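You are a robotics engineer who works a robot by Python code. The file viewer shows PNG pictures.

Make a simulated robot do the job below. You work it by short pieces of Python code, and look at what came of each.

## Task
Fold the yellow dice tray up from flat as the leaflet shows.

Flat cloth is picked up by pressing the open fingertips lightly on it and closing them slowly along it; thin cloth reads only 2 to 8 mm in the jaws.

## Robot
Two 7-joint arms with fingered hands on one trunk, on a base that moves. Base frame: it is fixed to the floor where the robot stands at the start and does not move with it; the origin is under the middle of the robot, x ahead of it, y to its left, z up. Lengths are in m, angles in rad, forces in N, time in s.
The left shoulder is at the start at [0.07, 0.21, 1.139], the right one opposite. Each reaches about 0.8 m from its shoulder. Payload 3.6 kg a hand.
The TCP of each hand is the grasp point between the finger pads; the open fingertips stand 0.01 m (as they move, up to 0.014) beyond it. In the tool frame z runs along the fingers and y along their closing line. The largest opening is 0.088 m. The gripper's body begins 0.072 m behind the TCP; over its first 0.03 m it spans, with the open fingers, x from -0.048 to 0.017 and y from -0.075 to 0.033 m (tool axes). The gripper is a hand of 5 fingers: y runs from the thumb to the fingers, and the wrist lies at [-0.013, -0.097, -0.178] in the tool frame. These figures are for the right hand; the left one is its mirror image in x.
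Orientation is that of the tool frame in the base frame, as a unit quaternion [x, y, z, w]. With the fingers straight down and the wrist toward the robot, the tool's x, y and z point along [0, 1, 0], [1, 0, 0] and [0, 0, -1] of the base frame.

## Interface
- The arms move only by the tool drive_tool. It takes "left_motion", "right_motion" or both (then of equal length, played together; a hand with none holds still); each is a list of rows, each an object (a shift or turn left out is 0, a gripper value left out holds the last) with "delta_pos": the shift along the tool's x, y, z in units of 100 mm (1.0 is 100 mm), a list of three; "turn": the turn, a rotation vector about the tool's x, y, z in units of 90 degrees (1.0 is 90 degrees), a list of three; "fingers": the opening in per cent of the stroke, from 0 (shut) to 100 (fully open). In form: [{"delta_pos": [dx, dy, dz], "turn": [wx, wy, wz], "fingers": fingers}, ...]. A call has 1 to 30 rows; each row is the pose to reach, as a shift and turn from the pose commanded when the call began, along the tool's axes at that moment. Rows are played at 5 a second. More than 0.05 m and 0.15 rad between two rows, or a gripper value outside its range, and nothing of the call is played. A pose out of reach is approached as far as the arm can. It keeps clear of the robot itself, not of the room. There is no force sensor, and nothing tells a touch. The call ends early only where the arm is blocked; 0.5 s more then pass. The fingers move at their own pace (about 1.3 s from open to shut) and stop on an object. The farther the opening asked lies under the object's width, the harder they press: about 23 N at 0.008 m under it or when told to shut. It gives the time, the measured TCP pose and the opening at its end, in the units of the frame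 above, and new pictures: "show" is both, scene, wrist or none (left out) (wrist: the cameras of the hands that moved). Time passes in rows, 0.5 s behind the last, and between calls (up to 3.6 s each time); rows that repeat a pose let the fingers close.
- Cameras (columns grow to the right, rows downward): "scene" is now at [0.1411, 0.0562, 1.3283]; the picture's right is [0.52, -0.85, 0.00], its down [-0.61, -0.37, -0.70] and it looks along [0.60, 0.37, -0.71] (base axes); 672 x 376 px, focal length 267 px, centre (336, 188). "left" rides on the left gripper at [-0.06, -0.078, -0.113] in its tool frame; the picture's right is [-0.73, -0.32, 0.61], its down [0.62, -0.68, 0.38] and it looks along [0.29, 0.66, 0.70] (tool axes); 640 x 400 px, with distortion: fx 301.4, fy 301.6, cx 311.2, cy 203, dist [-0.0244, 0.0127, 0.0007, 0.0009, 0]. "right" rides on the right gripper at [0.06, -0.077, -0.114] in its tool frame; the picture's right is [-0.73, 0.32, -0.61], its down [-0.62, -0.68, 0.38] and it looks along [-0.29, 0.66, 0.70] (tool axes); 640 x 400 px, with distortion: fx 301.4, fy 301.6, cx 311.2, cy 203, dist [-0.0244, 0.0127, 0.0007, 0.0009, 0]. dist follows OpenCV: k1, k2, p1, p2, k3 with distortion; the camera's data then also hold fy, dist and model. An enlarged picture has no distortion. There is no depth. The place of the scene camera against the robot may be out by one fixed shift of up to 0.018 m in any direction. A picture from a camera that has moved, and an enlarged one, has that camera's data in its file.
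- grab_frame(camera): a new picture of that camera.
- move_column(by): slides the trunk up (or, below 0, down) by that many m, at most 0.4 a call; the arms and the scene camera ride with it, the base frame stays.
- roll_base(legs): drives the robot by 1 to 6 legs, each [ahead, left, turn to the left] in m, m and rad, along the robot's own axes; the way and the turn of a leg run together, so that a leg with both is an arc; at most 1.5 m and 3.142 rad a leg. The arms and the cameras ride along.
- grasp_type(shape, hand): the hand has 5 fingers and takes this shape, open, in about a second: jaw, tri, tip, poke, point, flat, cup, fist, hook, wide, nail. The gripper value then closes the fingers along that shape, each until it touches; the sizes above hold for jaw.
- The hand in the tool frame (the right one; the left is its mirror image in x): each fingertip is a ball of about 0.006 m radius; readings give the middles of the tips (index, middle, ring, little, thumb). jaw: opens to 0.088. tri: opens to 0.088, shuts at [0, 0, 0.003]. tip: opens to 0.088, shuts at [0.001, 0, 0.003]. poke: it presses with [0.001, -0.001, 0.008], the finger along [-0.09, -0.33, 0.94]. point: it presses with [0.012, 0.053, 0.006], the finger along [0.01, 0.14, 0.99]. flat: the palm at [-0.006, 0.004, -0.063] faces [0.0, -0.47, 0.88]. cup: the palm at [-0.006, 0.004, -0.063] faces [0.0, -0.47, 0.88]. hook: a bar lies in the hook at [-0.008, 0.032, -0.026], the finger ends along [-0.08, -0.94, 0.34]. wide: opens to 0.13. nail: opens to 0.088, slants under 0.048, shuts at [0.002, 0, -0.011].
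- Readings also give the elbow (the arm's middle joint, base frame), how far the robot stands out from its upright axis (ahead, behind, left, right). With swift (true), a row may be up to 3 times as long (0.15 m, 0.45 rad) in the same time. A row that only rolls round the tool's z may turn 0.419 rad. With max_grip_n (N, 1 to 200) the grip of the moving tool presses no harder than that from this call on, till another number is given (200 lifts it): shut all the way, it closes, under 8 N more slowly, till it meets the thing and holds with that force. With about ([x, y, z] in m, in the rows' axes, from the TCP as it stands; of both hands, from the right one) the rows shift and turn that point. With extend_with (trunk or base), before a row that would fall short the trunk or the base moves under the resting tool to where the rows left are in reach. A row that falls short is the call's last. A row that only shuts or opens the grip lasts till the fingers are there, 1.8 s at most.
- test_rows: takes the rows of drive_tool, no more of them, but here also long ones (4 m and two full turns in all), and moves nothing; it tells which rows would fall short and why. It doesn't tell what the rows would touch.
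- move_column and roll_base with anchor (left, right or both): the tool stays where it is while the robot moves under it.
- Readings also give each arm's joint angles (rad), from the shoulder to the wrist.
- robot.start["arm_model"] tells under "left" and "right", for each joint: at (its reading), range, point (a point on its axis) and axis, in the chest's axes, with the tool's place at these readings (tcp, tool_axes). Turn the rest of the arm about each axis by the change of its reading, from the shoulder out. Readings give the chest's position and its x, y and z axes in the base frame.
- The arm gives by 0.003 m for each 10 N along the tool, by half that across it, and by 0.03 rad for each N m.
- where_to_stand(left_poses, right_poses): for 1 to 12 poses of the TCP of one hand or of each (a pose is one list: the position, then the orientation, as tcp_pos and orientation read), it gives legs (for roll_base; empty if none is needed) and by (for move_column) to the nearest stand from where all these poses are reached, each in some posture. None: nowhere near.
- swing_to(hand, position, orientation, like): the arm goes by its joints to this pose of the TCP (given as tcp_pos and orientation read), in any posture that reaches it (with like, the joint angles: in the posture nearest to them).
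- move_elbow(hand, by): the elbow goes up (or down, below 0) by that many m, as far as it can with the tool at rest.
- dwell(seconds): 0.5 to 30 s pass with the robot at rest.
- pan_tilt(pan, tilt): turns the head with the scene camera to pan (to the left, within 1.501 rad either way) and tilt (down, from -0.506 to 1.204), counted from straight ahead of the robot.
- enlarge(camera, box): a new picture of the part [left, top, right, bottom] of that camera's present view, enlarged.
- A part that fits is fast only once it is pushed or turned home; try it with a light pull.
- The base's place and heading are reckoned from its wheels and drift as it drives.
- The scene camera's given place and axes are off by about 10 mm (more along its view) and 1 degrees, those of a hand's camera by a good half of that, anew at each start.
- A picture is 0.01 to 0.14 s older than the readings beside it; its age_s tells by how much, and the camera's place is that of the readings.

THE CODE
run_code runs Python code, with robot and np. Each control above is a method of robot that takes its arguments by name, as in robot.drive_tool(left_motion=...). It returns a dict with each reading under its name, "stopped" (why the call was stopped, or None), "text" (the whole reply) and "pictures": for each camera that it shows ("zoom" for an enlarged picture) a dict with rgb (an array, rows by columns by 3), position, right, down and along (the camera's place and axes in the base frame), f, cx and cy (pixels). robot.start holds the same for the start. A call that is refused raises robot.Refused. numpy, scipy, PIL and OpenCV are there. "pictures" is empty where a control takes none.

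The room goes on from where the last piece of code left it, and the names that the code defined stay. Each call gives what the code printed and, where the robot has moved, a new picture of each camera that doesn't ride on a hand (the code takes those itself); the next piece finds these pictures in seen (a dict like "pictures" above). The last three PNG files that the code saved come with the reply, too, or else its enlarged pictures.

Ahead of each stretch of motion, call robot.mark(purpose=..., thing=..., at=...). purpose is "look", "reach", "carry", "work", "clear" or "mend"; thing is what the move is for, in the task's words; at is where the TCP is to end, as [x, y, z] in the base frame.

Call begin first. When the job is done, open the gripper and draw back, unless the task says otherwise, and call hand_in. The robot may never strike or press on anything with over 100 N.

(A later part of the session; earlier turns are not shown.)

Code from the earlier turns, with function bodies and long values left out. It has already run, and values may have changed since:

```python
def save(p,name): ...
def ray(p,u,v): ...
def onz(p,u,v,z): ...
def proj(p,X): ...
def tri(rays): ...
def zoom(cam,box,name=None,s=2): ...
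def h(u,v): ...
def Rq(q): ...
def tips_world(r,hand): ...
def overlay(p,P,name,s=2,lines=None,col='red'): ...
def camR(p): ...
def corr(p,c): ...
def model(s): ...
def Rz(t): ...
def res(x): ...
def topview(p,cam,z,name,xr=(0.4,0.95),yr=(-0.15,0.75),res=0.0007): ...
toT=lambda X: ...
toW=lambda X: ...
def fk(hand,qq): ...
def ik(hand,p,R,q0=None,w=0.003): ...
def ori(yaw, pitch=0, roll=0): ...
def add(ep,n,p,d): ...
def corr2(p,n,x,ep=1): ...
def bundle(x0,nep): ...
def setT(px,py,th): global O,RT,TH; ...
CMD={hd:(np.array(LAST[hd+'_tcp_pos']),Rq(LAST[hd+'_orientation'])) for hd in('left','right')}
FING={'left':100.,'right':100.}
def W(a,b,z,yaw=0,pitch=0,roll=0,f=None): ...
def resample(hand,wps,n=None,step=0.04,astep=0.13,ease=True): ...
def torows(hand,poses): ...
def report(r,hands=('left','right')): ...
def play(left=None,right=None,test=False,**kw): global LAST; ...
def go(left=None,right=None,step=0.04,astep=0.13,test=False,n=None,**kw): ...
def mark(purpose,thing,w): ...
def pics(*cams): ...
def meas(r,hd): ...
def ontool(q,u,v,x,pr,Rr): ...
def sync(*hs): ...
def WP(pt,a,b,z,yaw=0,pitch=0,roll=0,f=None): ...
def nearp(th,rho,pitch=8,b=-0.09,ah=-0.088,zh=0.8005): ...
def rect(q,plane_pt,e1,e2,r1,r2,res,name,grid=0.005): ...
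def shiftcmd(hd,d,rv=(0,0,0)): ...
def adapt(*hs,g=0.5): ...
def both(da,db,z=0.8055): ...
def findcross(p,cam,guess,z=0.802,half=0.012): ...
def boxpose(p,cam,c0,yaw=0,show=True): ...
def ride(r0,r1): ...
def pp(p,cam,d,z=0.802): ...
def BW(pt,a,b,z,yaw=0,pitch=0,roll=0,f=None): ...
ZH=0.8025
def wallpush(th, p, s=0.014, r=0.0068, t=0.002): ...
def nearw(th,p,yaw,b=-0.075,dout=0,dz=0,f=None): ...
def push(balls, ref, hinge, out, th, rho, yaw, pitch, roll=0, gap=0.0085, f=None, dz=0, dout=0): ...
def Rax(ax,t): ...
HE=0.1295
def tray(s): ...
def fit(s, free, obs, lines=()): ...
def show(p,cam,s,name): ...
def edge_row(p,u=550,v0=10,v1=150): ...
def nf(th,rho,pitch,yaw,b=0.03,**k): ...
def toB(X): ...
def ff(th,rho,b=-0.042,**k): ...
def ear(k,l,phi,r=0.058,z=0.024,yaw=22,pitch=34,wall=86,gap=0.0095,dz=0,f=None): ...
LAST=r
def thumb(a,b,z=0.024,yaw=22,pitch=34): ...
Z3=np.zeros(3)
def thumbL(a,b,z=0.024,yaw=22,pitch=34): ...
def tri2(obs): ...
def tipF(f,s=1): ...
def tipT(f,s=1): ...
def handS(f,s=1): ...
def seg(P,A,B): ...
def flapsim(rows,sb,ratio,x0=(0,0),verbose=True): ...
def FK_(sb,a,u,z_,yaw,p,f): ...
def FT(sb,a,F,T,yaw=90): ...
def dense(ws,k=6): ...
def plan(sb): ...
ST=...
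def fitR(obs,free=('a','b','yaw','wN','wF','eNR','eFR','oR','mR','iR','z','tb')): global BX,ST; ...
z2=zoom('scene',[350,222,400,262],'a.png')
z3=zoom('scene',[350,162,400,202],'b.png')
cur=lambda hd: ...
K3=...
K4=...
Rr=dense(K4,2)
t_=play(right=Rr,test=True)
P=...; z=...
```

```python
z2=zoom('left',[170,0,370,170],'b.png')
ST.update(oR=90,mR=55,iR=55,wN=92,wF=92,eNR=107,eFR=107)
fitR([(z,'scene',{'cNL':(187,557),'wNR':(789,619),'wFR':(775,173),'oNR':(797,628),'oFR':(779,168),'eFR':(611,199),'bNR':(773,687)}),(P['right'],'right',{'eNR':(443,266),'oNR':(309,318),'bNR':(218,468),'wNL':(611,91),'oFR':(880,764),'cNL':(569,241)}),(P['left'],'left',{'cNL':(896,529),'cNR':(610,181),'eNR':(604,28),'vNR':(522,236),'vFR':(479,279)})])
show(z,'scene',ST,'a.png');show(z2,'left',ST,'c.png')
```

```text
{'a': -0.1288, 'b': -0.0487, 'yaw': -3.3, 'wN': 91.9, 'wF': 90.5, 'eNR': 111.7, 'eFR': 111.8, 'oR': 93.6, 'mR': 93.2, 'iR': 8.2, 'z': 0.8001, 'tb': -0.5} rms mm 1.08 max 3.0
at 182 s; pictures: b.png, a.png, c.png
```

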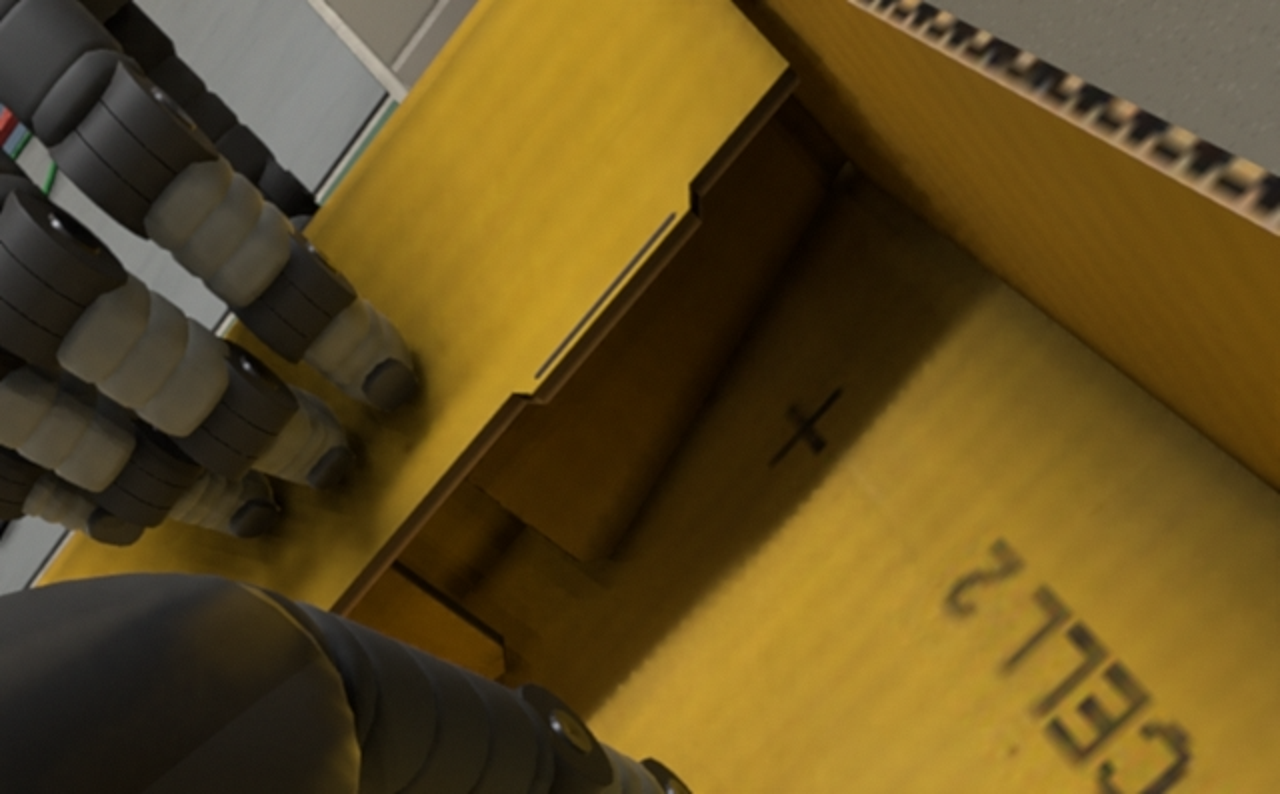

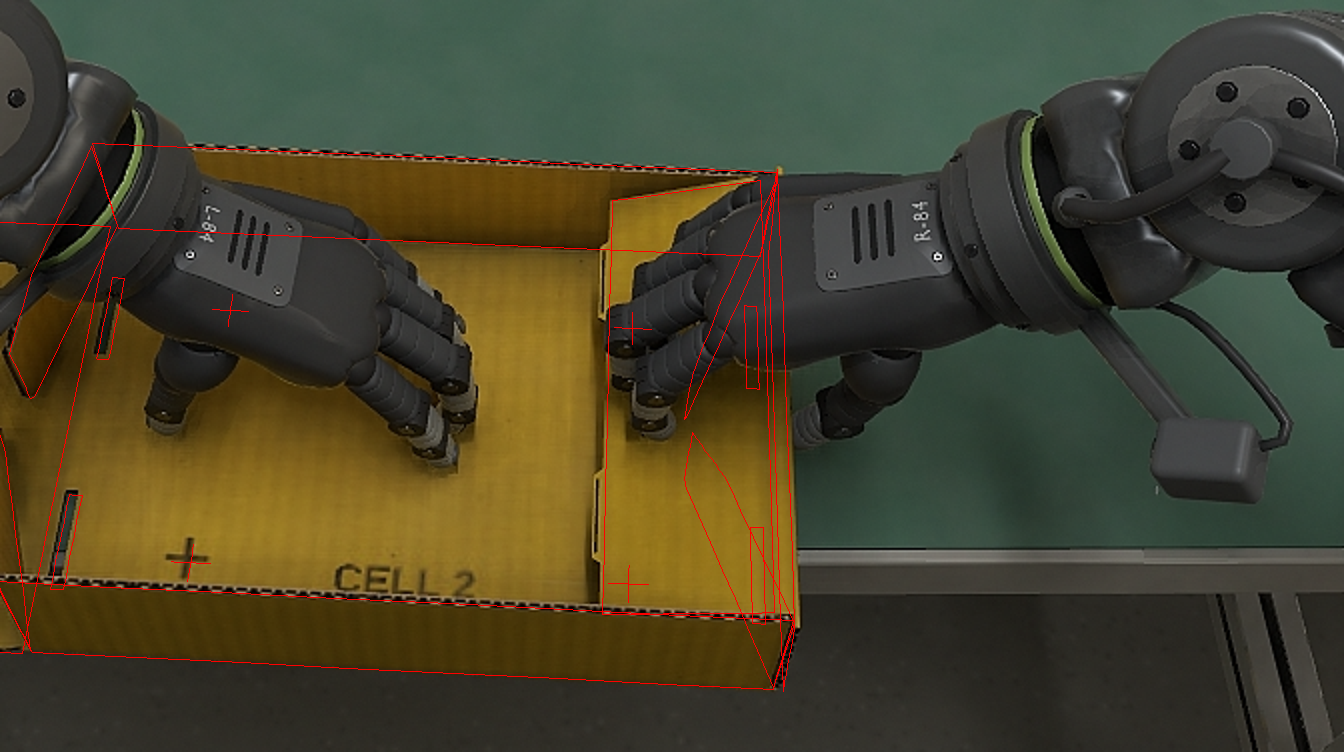

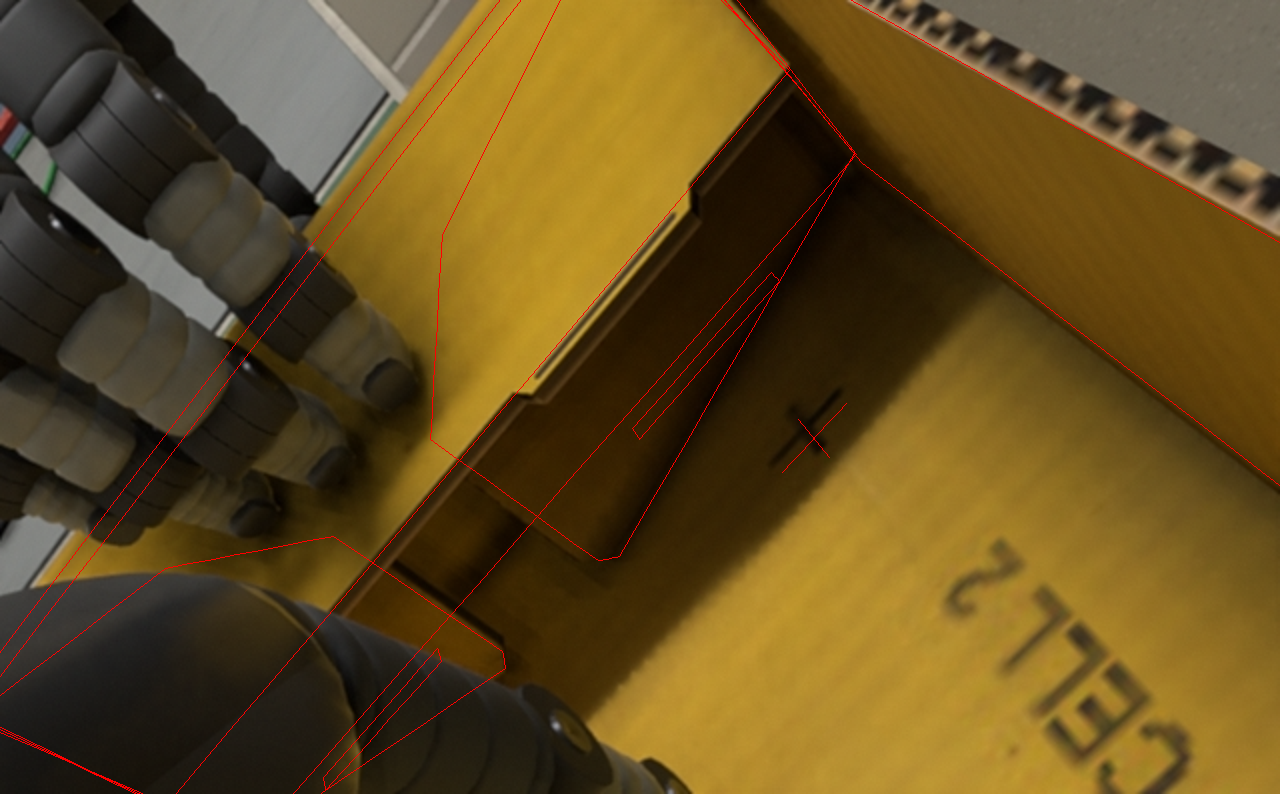

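```python
K5=[cur('right'),FT(-1,-0.002,(-0.049,0.062),(0.008,0.040)),FT(-1,-0.002,(-0.046,0.079),(0.010,0.043))]
Rr=dense(K5,2)
mark('mend','right ears propping the inner wall of the yellow dice tray',Rr[-1])
r=play(right=Rr)
z=zoom('scene',[300,155,420,265],'a.png')
z2=zoom('left',[130,0,370,190],'b.png')
P=pics('right')
X=toB(tips_world(LAST,'right'));print(np.c_[X[:,0],-X[:,1]-HE,X[:,2]-ZH].round(4))
```

```text
t 184.6 stopped: None
left T [-0.1288 -0.008   0.8126] err mm [ 0.3 -1.3  6.6] rot [-0.02  -0.009  0.   ] w 0.0798 q [0.642, 0.538, -0.976, 1.531, 1.368, -1.147, -1.04] elbow [-0.33  0.28  1.02]
right T [-0.1476 -0.1613  0.8669] err mm [-1.3 -0.4  0.8] rot [ 0.006 -0.006 -0.003] w 0.0546 q [0.421, 0.766, -0.791, 1.621, -1.075, 0.92, 1.667] elbow [-0.4  -0.48  1.02]
NOTE ["right joints allow a turn about the tool's z of: [0.524, -4.363]"]
[[-0.0176 -0.0454  0.0788]
 [-0.003  -0.0454  0.0801]
 [ 0.0109 -0.0439  0.0823]
 [ 0.024  -0.0395  0.091 ]
 [-0.0128  0.0111  0.0437]]
at 186 s; pictures: scene, a.png, b.png, right.png
```

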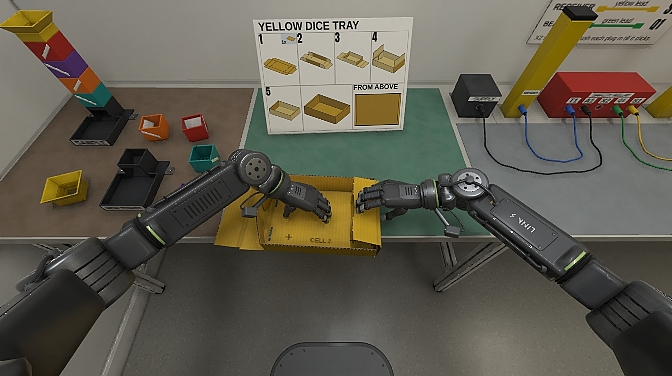

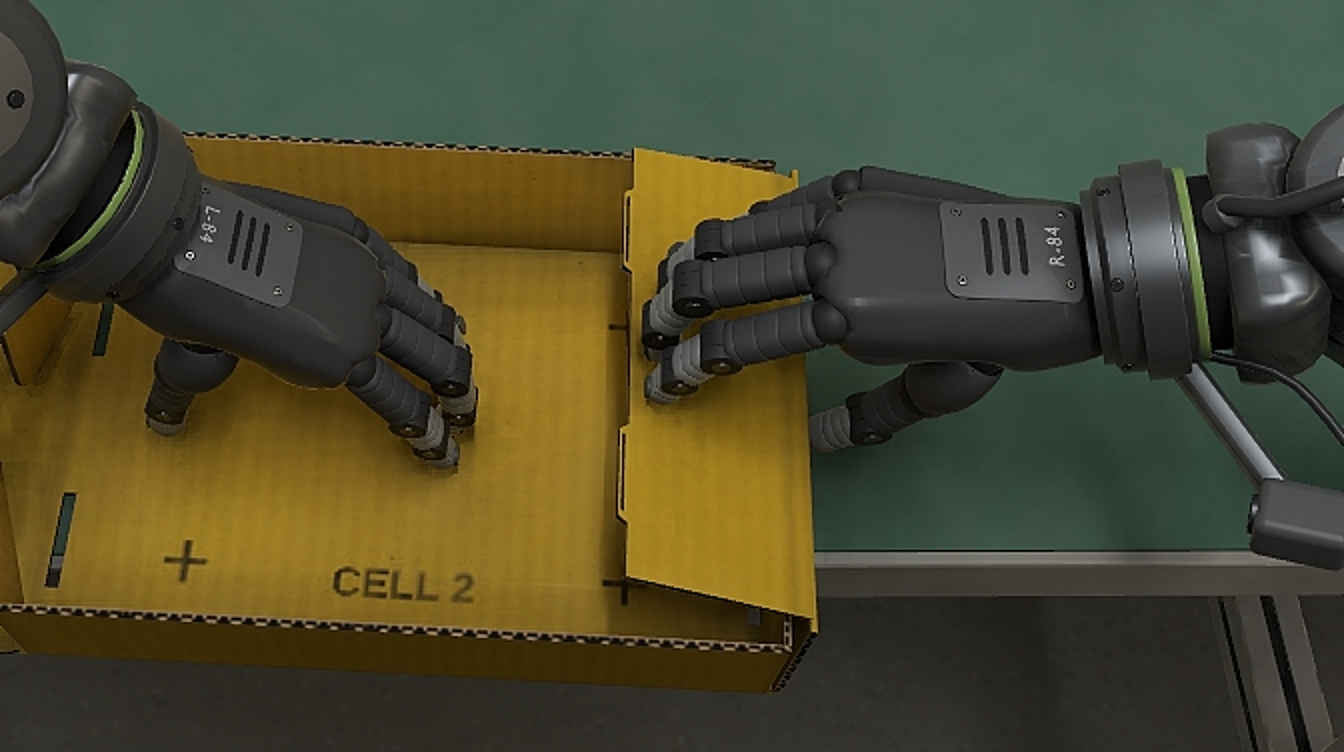

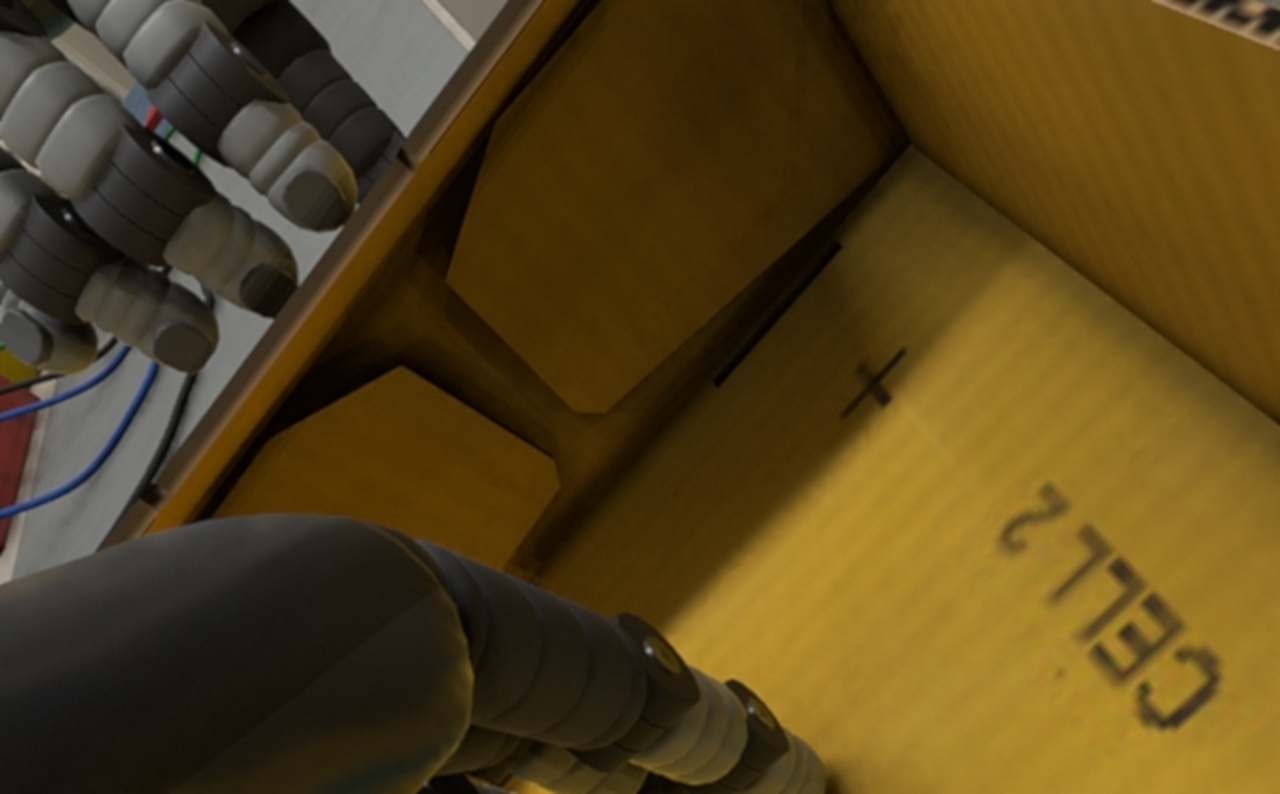

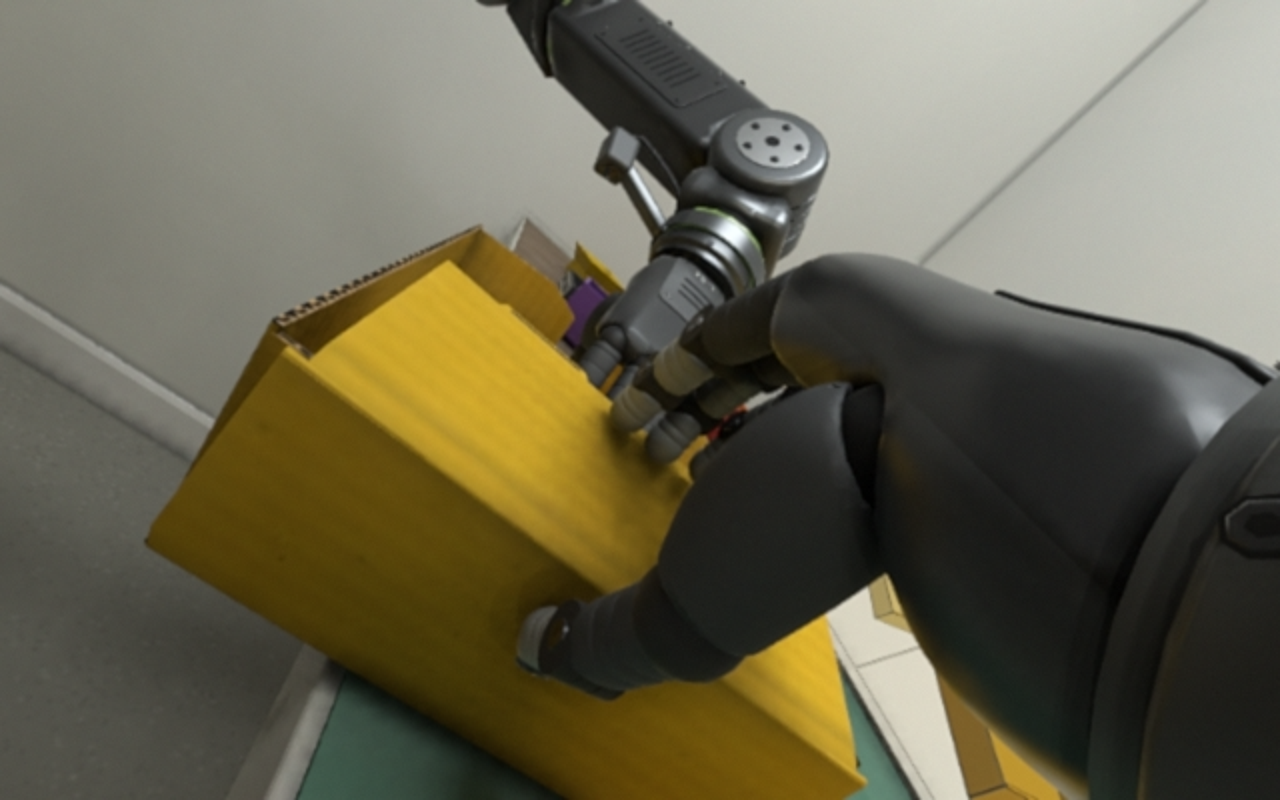

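```python
K6=[cur('right'),FT(-1,-0.002,(-0.047,0.061),(0.009,0.040)),FT(-1,-0.002,(-0.042,0.044),(0.0085,0.036)),FT(-1,-0.002,(-0.033,0.032),(0.008,0.032))]
print([round(k[2]) for k in K6])
Rr=dense(K6,2)
mark('work','right inner wall of the yellow dice tray',Rr[-1])
t_=play(right=Rr,test=True)
if 'every row' in t_['text']:
    r=play(right=Rr)
    z=zoom('scene',[300,155,420,265],'a.png')
    z2=zoom('left',[130,0,370,190],'b.png')
    P=pics('right')
    X=toB(tips_world(LAST,'right'));print(np.c_[X[:,0],-X[:,1]-HE,X[:,2]-ZH].round(4))
```

```text
[61, 54, 44, 32]
every row is in reach
right fingertips at the last pose, as now bent (base frame): [[0.535, 0.123, 0.835], [0.549, 0.125, 0.835], [0.563, 0.127, 0.839], [0.575, 0.131, 0.849], [0.551, 0.057, 0.836]]
t 187.6 stopped: None
left T [-0.1291 -0.0076  0.8122] err mm [ 0.1 -1.   6.2] rot [-0.02  -0.009  0.   ] w 0.0791 q [0.642, 0.536, -0.977, 1.529, 1.367, -1.147, -1.04] elbow [-0.33  0.28  1.02]
right T [-0.1469 -0.163   0.84  ] err mm [-0.5  1.6  2.5] rot [ 0.006 -0.003 -0.003] w 0.0291 q [0.73, 0.757, -1.134, 1.761, -1.744, 0.983, 2.375] elbow [-0.34 -0.47  1.06]
NOTE ["right joints allow a turn about the tool's z of: [0.873, -5.061]"]
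[[-0.0171 -0.0348  0.0341]
 [-0.0029 -0.0355  0.0345]
 [ 0.0113 -0.033   0.0373]
 [ 0.0249 -0.033   0.0485]
 [-0.0111  0.0033  0.0357]]
at 189 s; pictures: scene, a.png, b.png, right.png
```

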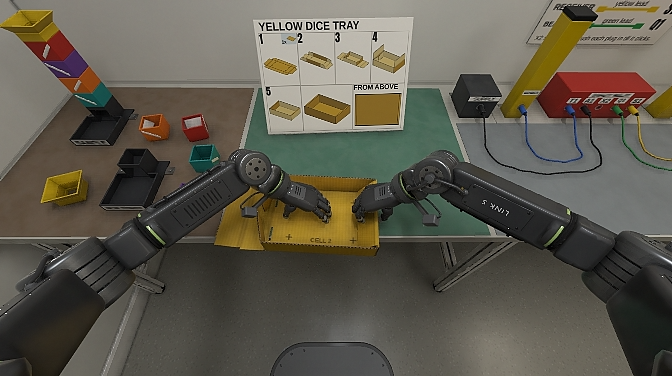

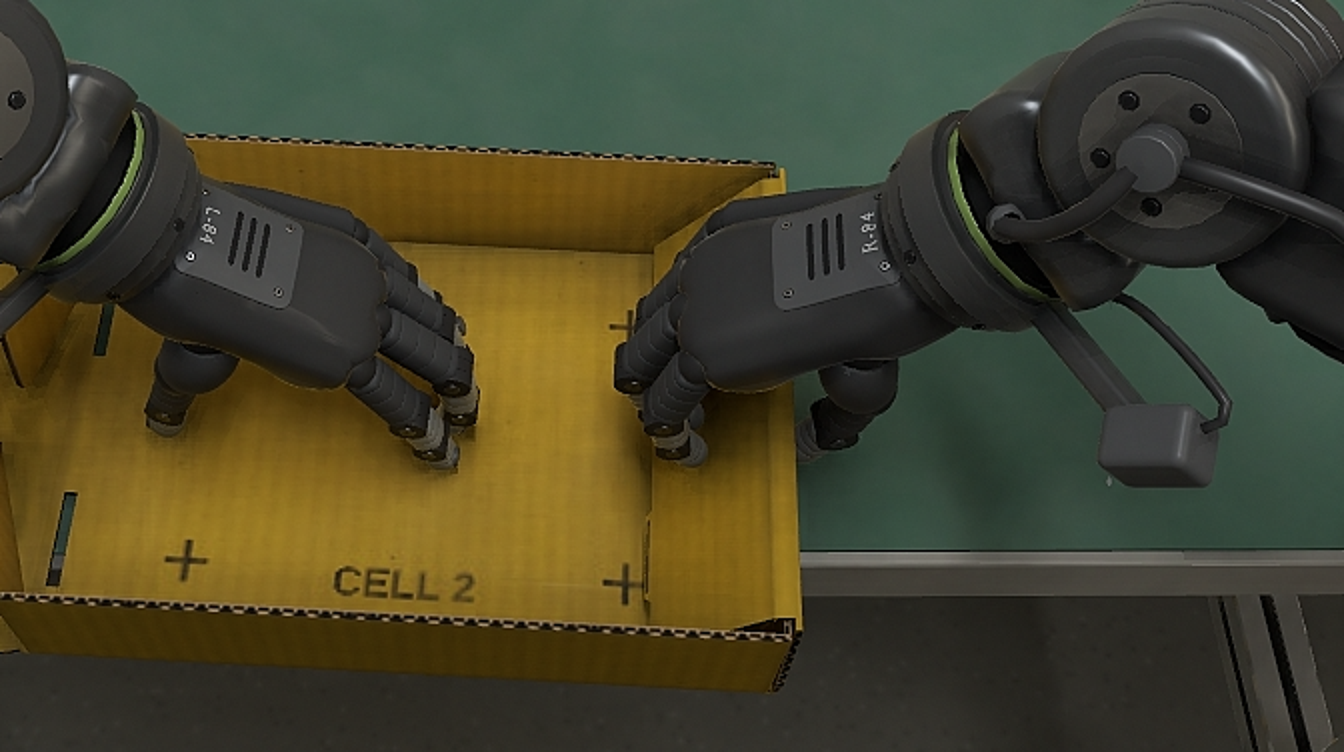

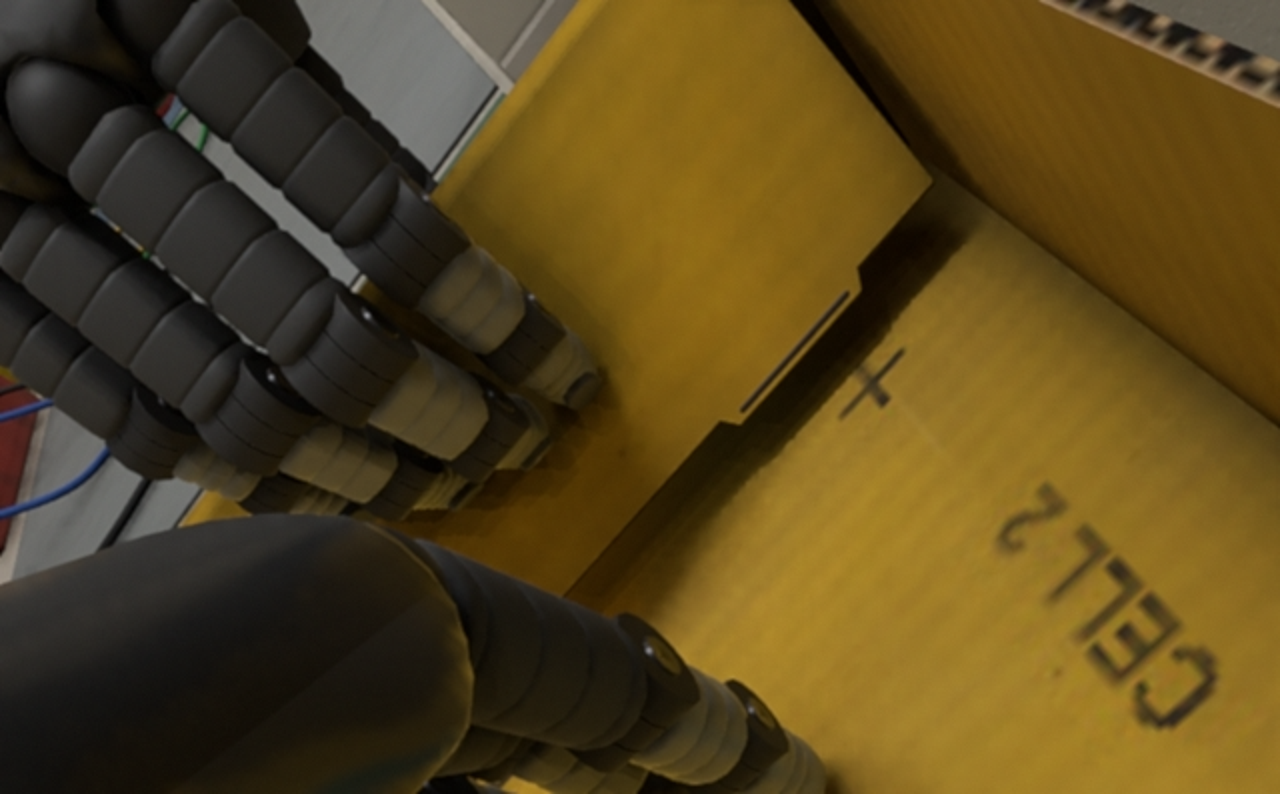

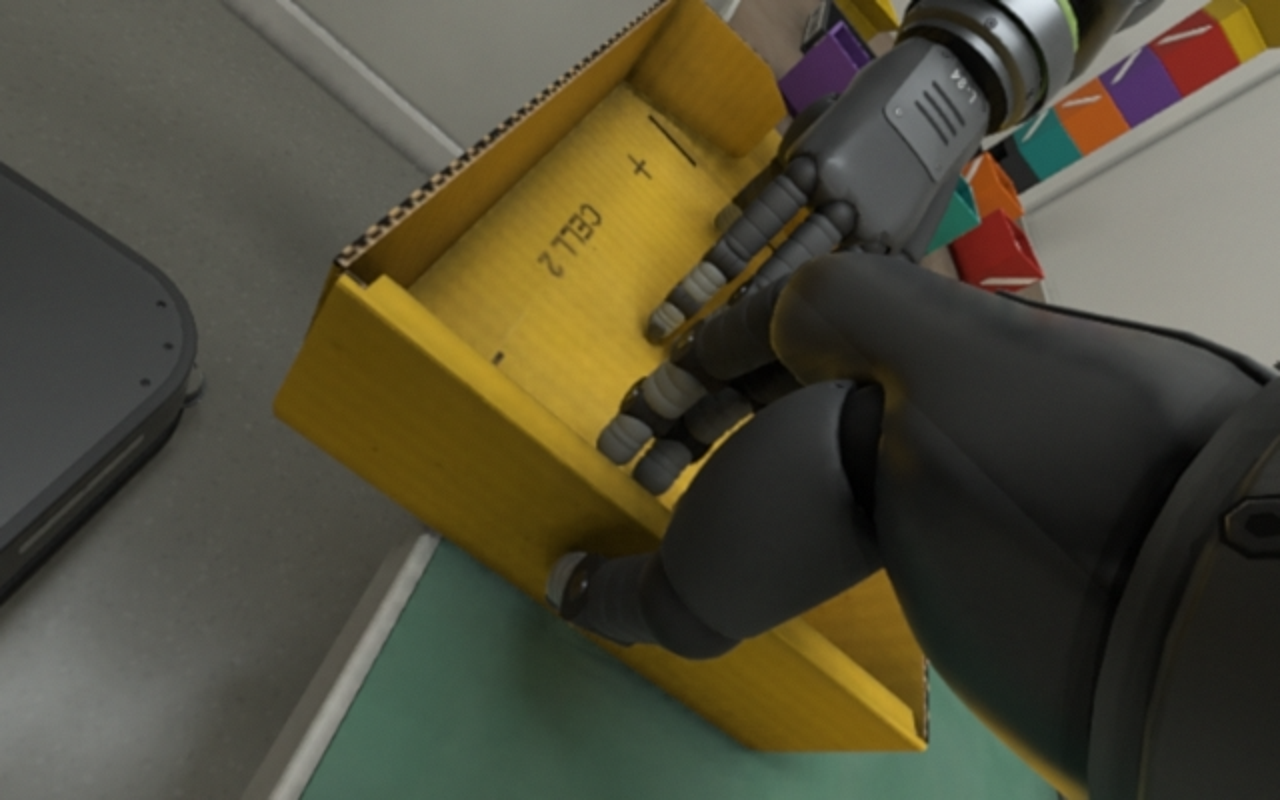

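```python
def SQ(sb,a,u,z_,f,p=0): return BW(Z3,a,sb*(HE+u),ZH+z_,-sb*90,p,0,f)
Rr=[FT(-1,-0.002,(-0.029,0.029),(0.0075,0.030)),FT(-1,-0.002,(-0.024,0.027),(0.007,0.028)),FT(-1,-0.002,(-0.019,0.025),(0.0065,0.0255)),SQ(-1,-0.011,-0.0045,0.0265,7),SQ(-1,-0.011,-0.004,0.025,0),SQ(-1,-0.011,-0.004,0.0235,0)]
print([(toB(k[0]).round(4),round(k[2])) for k in Rr])
mark('work','right inner wall and tabs of the yellow dice tray',Rr[-1])
r=play(right=Rr)
z=zoom('scene',[320,165,410,260],'a.png')
z2=zoom('left',[190,0,370,150],'b.png')
P=pics('right')
X=toB(tips_world(LAST,'right'));print(np.c_[X[:,0],-X[:,1]-HE,X[:,2]-ZH].round(4))
print(r['text'])
```

```text
[(array([-0.011 , -0.1183,  0.835 ]), 27), (array([-0.011 , -0.1205,  0.833 ]), 21), (array([-0.011 , -0.1228,  0.8307]), 14), (array([-0.011, -0.125,  0.829]), 7), (array([-0.011 , -0.1255,  0.8275]), 0), (array([-0.011 , -0.1255,  0.826 ]), 0)]
t 190.7 stopped: None
left T [-0.1291 -0.0074  0.8106] err mm [ 0.  -0.8  4.6] rot [-0.02  -0.009  0.002] w 0.0796 q [0.644, 0.534, -0.977, 1.527, 1.367, -1.147, -1.04] elbow [-0.34  0.28  1.02]
right T [-0.1471 -0.1689  0.8321] err mm [-0.1  4.5  6.1] rot [ 0.007 -0.009  0.001] w 0.0223 q [0.714, 0.766, -1.131, 1.745, -1.73, 0.965, 2.335] elbow [-0.34 -0.48  1.06]
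NOTE ["right joints allow a turn about the tool's z of: [0.873, -4.887]"]
[[-0.016  -0.0256  0.0268]
 [-0.0025 -0.0255  0.0264]
 [ 0.0112 -0.0245  0.0297]
 [ 0.0246 -0.0224  0.0404]
 [-0.0114  0.0033  0.0284]]
t: 190.7
left_tcp_pos: [0.5275, 0.2476, 0.8106]
left_orientation: [0.998, 0.066, 0.006, 0.009]
left_gripper_width: 0.0796
left_shape: jaw
left_fingertips: [[-0.0041, 0.0495, 0.0025], [0.0092, 0.051, 0.0032], [0.0229, 0.0499, 0.0003], [0.0353, 0.0484, -0.0163], [-0.0002, -0.0498, 0.0012]]
left_joint angles: [0.644, 0.534, -0.977, 1.527, 1.367, -1.147, -1.04]
left_elbow: [0.2617, 0.4765, 1.0182]
right_tcp_pos: [0.5466, 0.0863, 0.8321]
right_orientation: [-0.086, 0.996, 0.004, 0.004]
right_gripper_width: 0.0223
right_shape: jaw
right_fingertips: [[0.0046, 0.0171, 0.0029], [-0.0088, 0.0169, 0.0034], [-0.0226, 0.0159, 0.0002], [-0.0361, 0.0139, -0.0104], [0.0001, -0.0118, 0.0011]]
right_joint angles: [0.714, 0.766, -1.131, 1.745, -1.73, 0.965, 2.335]
right_elbow: [0.4235, -0.2573, 1.0595]
right joints allow a turn about the tool's z of: [0.873, -4.887]
trunk travel left (down, up): [-0.764, 0.176]
robot x, y, heading: [0.098, 0.082, 0.226]
stands out: [0.526, 0.267, 0.425, 0.478]
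chest position: [0.0997, 0.0859, 1.2293]
chest axes: [[0.9739, 0.2268, -0.0003], [-0.2268, 0.9739, -0.0012], [0.0, 0.0012, 1.0]]
head pan, tilt: [0.0, 1.002]
at 192 s; pictures: scene, a.png, b.png, right.png
```

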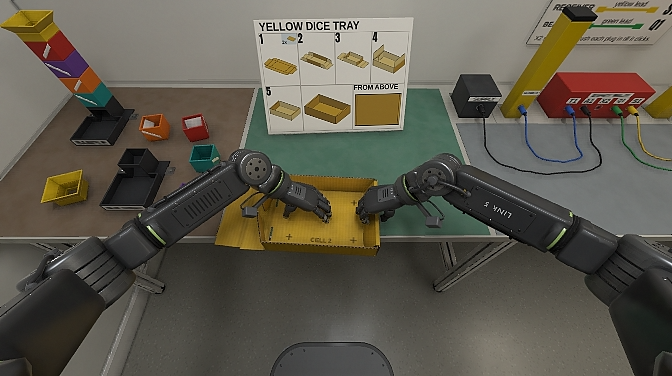

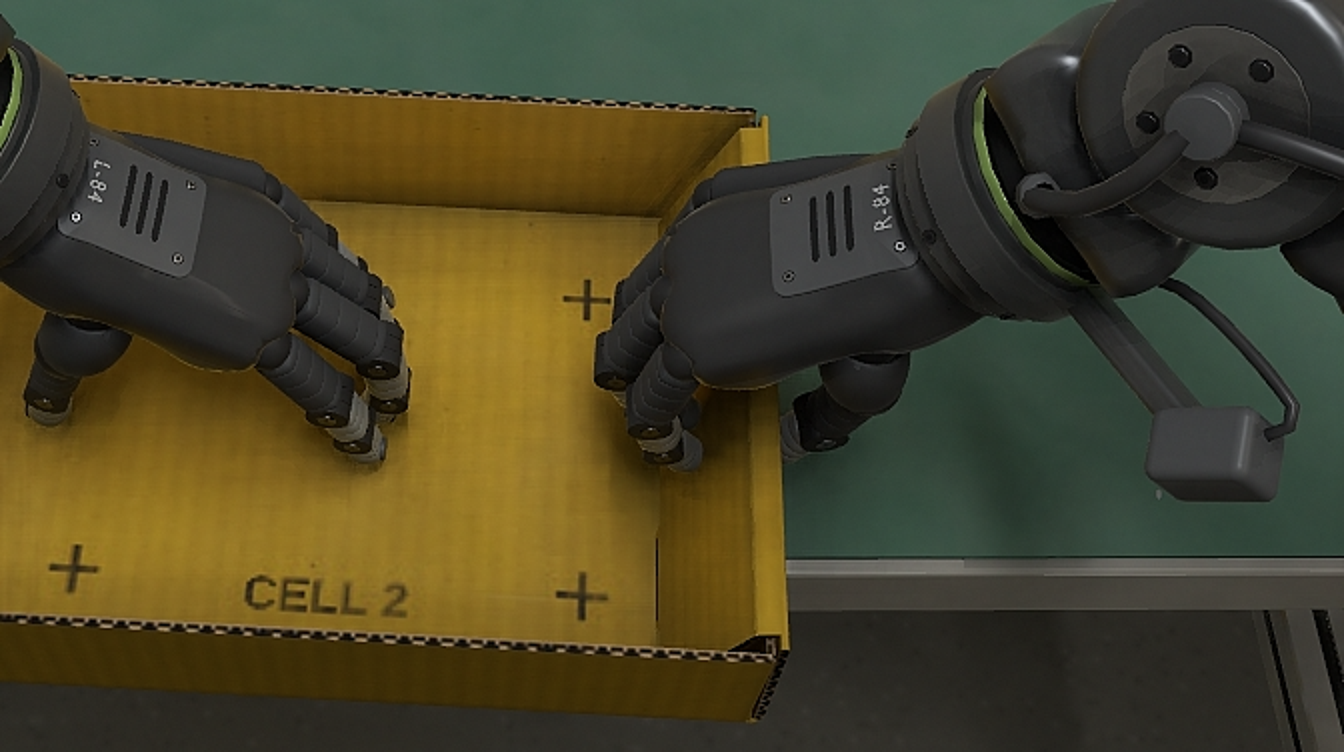

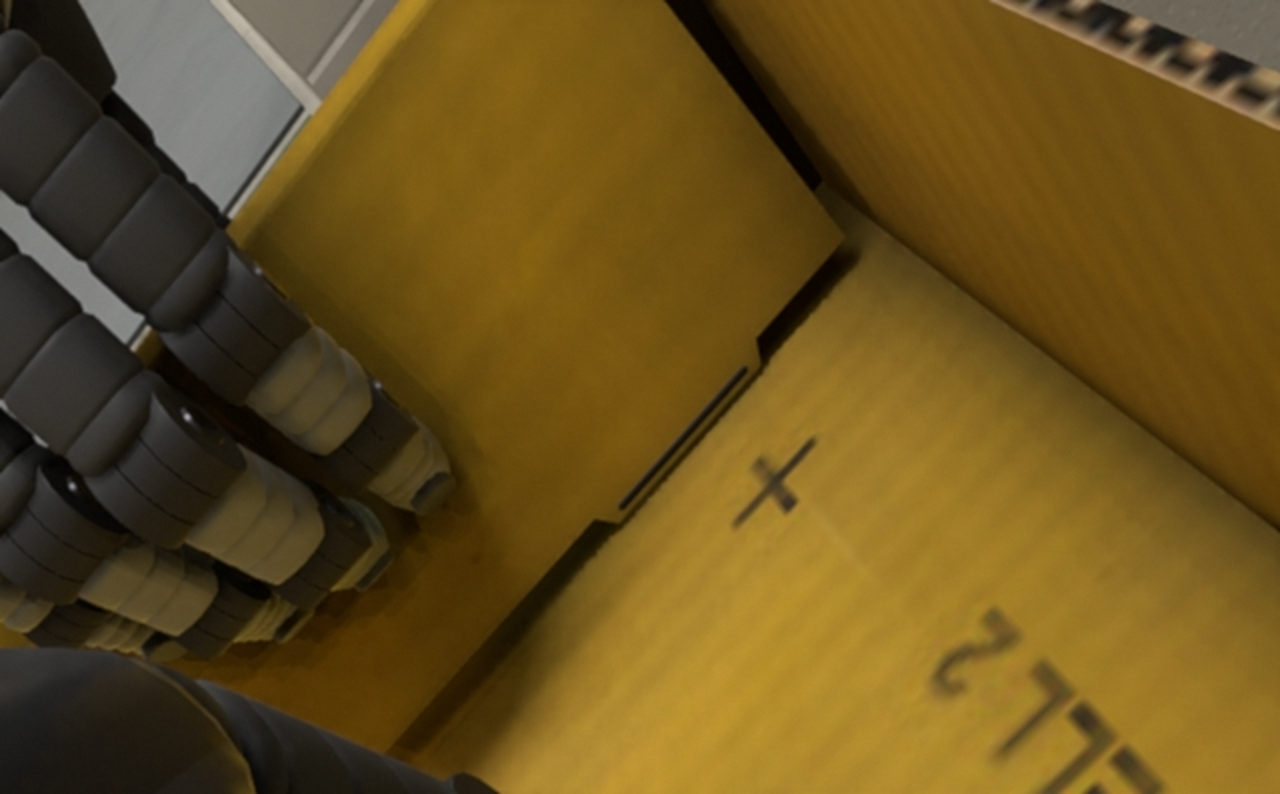

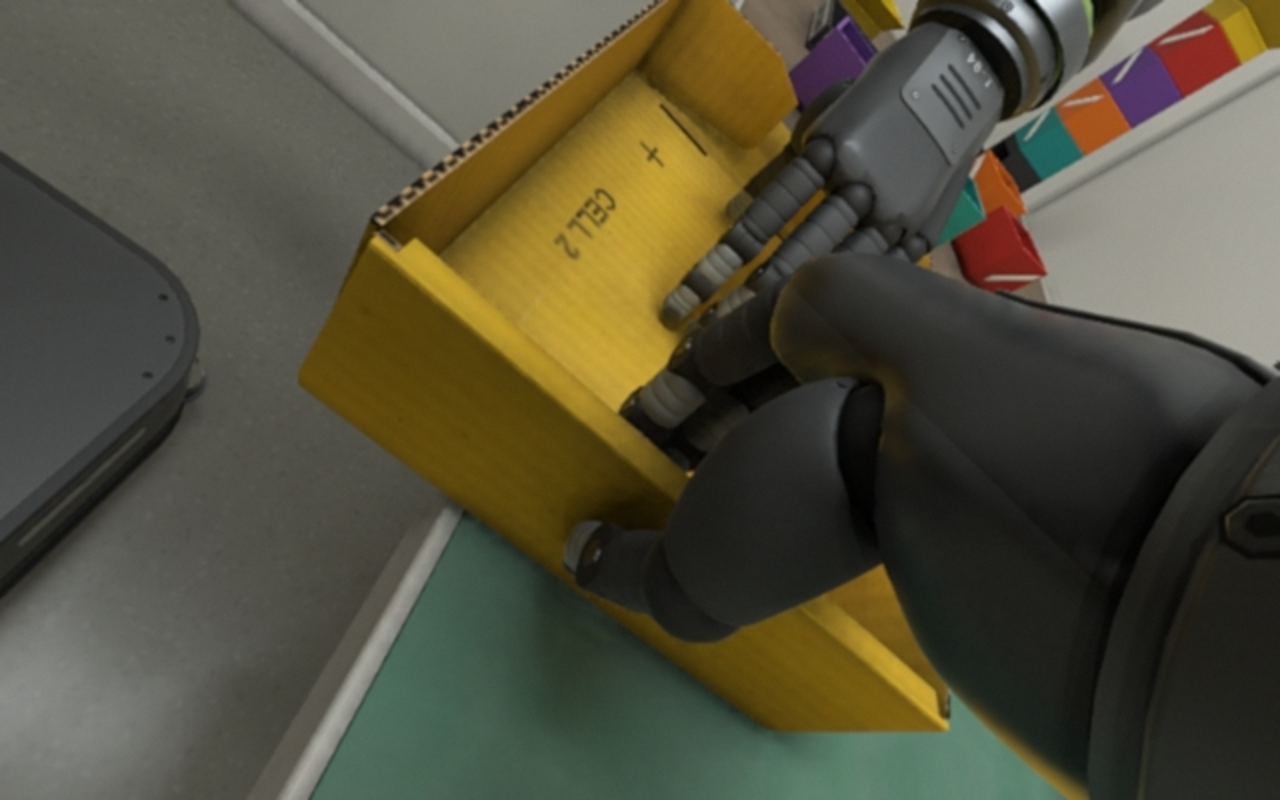

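```python
Rr=[SQ(-1,-0.011,-0.004,0.027,0,2),SQ(-1,-0.011,-0.004,0.030,0,5),SQ(-1,-0.011,-0.004,0.032,0,8)]
mark('work','right inner wall and tabs of the yellow dice tray',Rr[-1])
r=play(right=Rr)
z=zoom('scene',[320,165,410,260],'a.png')
z2=zoom('left',[190,0,370,150],'b.png')
P=pics('right')
X=toB(tips_world(LAST,'right'));print(np.c_[X[:,0],-X[:,1]-HE,X[:,2]-ZH].round(4))
```

```text
t 192.9 stopped: None
left T [-0.1291 -0.0072  0.8113] err mm [ 0.  -0.6  5.3] rot [-0.017 -0.007  0.   ] w 0.0785 q [0.644, 0.536, -0.977, 1.532, 1.365, -1.147, -1.037] elbow [-0.33  0.28  1.02]
right T [-0.1482 -0.171   0.834 ] err mm [-1.2  2.4 -0.5] rot [-0.005  0.001 -0.   ] w 0.0195 q [0.651, 0.796, -1.073, 1.721, -1.576, 0.902, 2.178] elbow [-0.36 -0.48  1.05]
NOTE ["right joints allow a turn about the tool's z of: [0.524, -4.712]"]
[[-0.018  -0.0229  0.0304]
 [-0.0029 -0.0231  0.031 ]
 [ 0.0103 -0.0221  0.0334]
 [ 0.0238 -0.0187  0.0437]
 [-0.0127  0.0036  0.0292]]
at 194 s; pictures: scene, a.png, b.png, right.png
```

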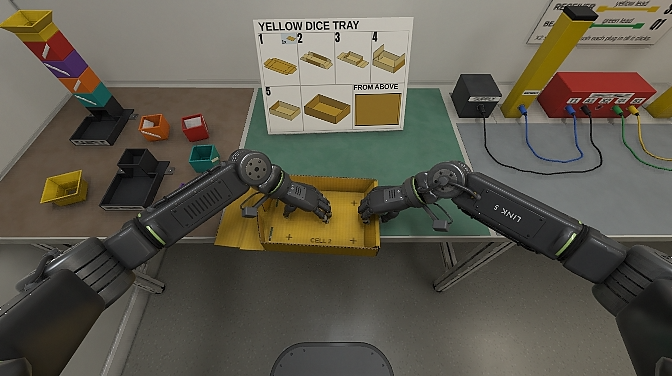

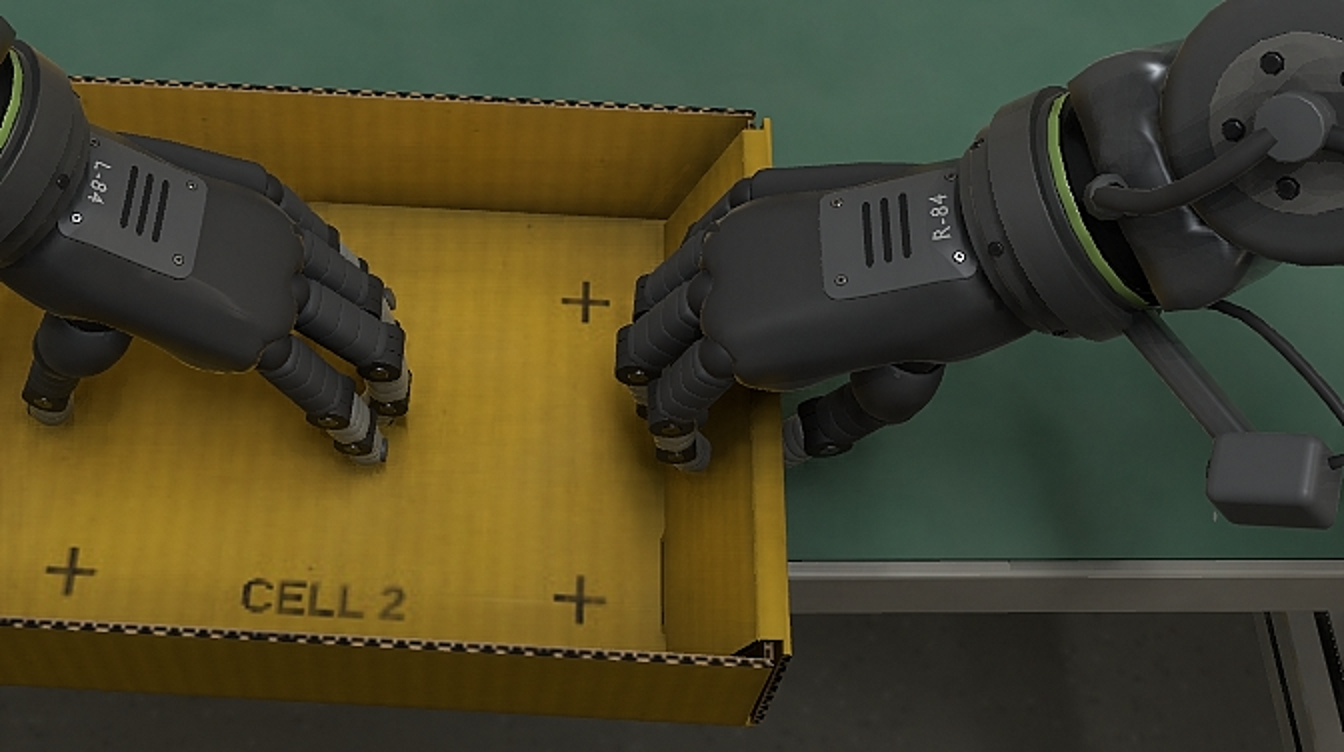

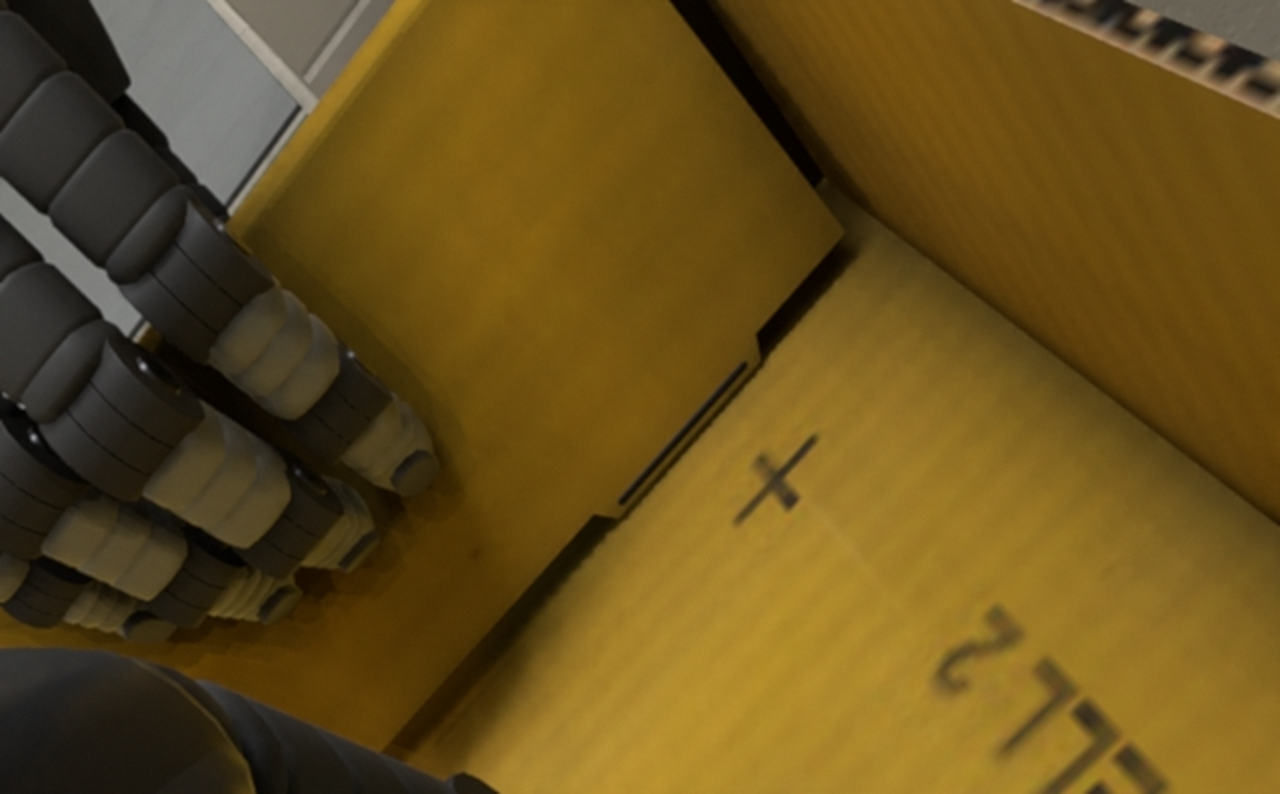

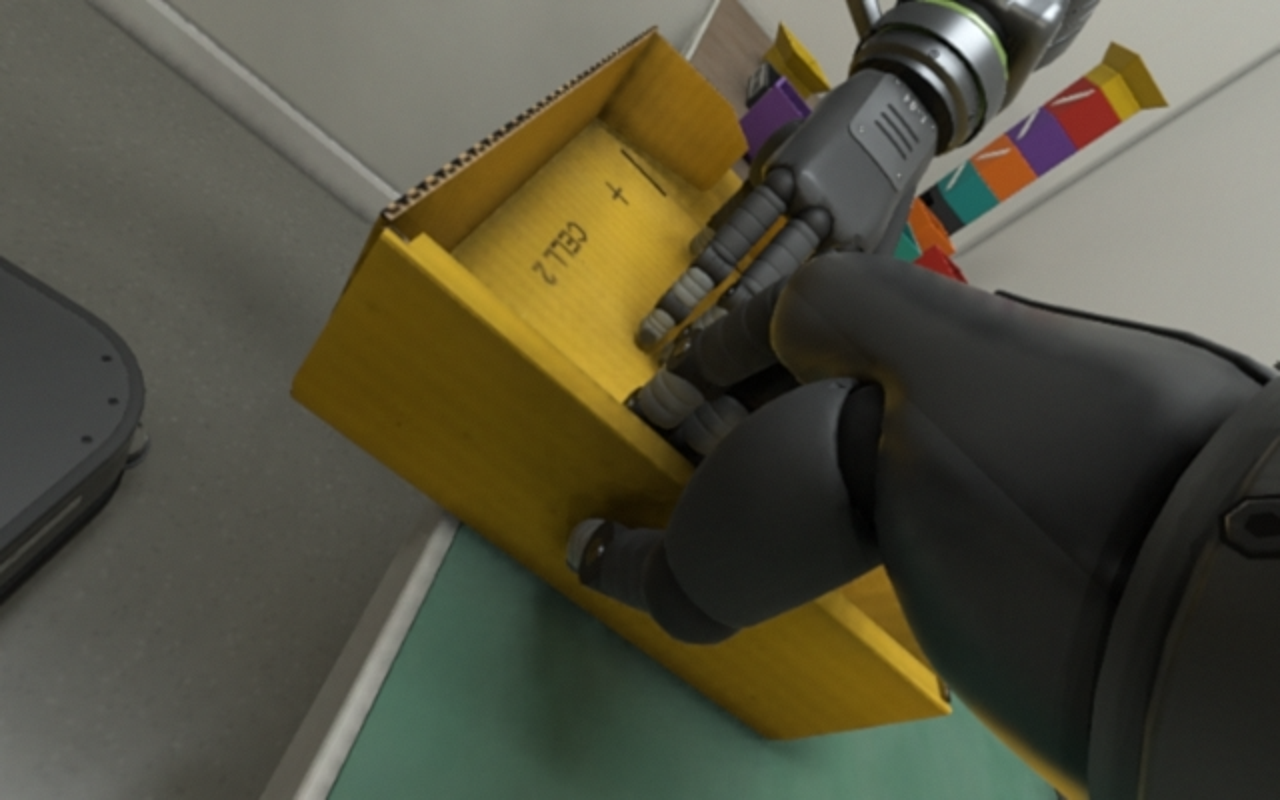

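```python
z3=zoom('left',[255,25,345,100],'a.png')
z4=zoom('right',[165,85,265,155],'b.png')
z5=zoom('scene',[355,232,390,258],'c.png')
print(LAST['right_fingertips'])
```

```text
[[0.0057, 0.0162, 0.0033], [-0.0094, 0.0165, 0.0027], [-0.0226, 0.0159, 0.0002], [-0.0361, 0.0139, -0.0104], [0.0004, -0.0102, 0.0009]]
at 197 s; pictures: a.png, b.png, c.png
```

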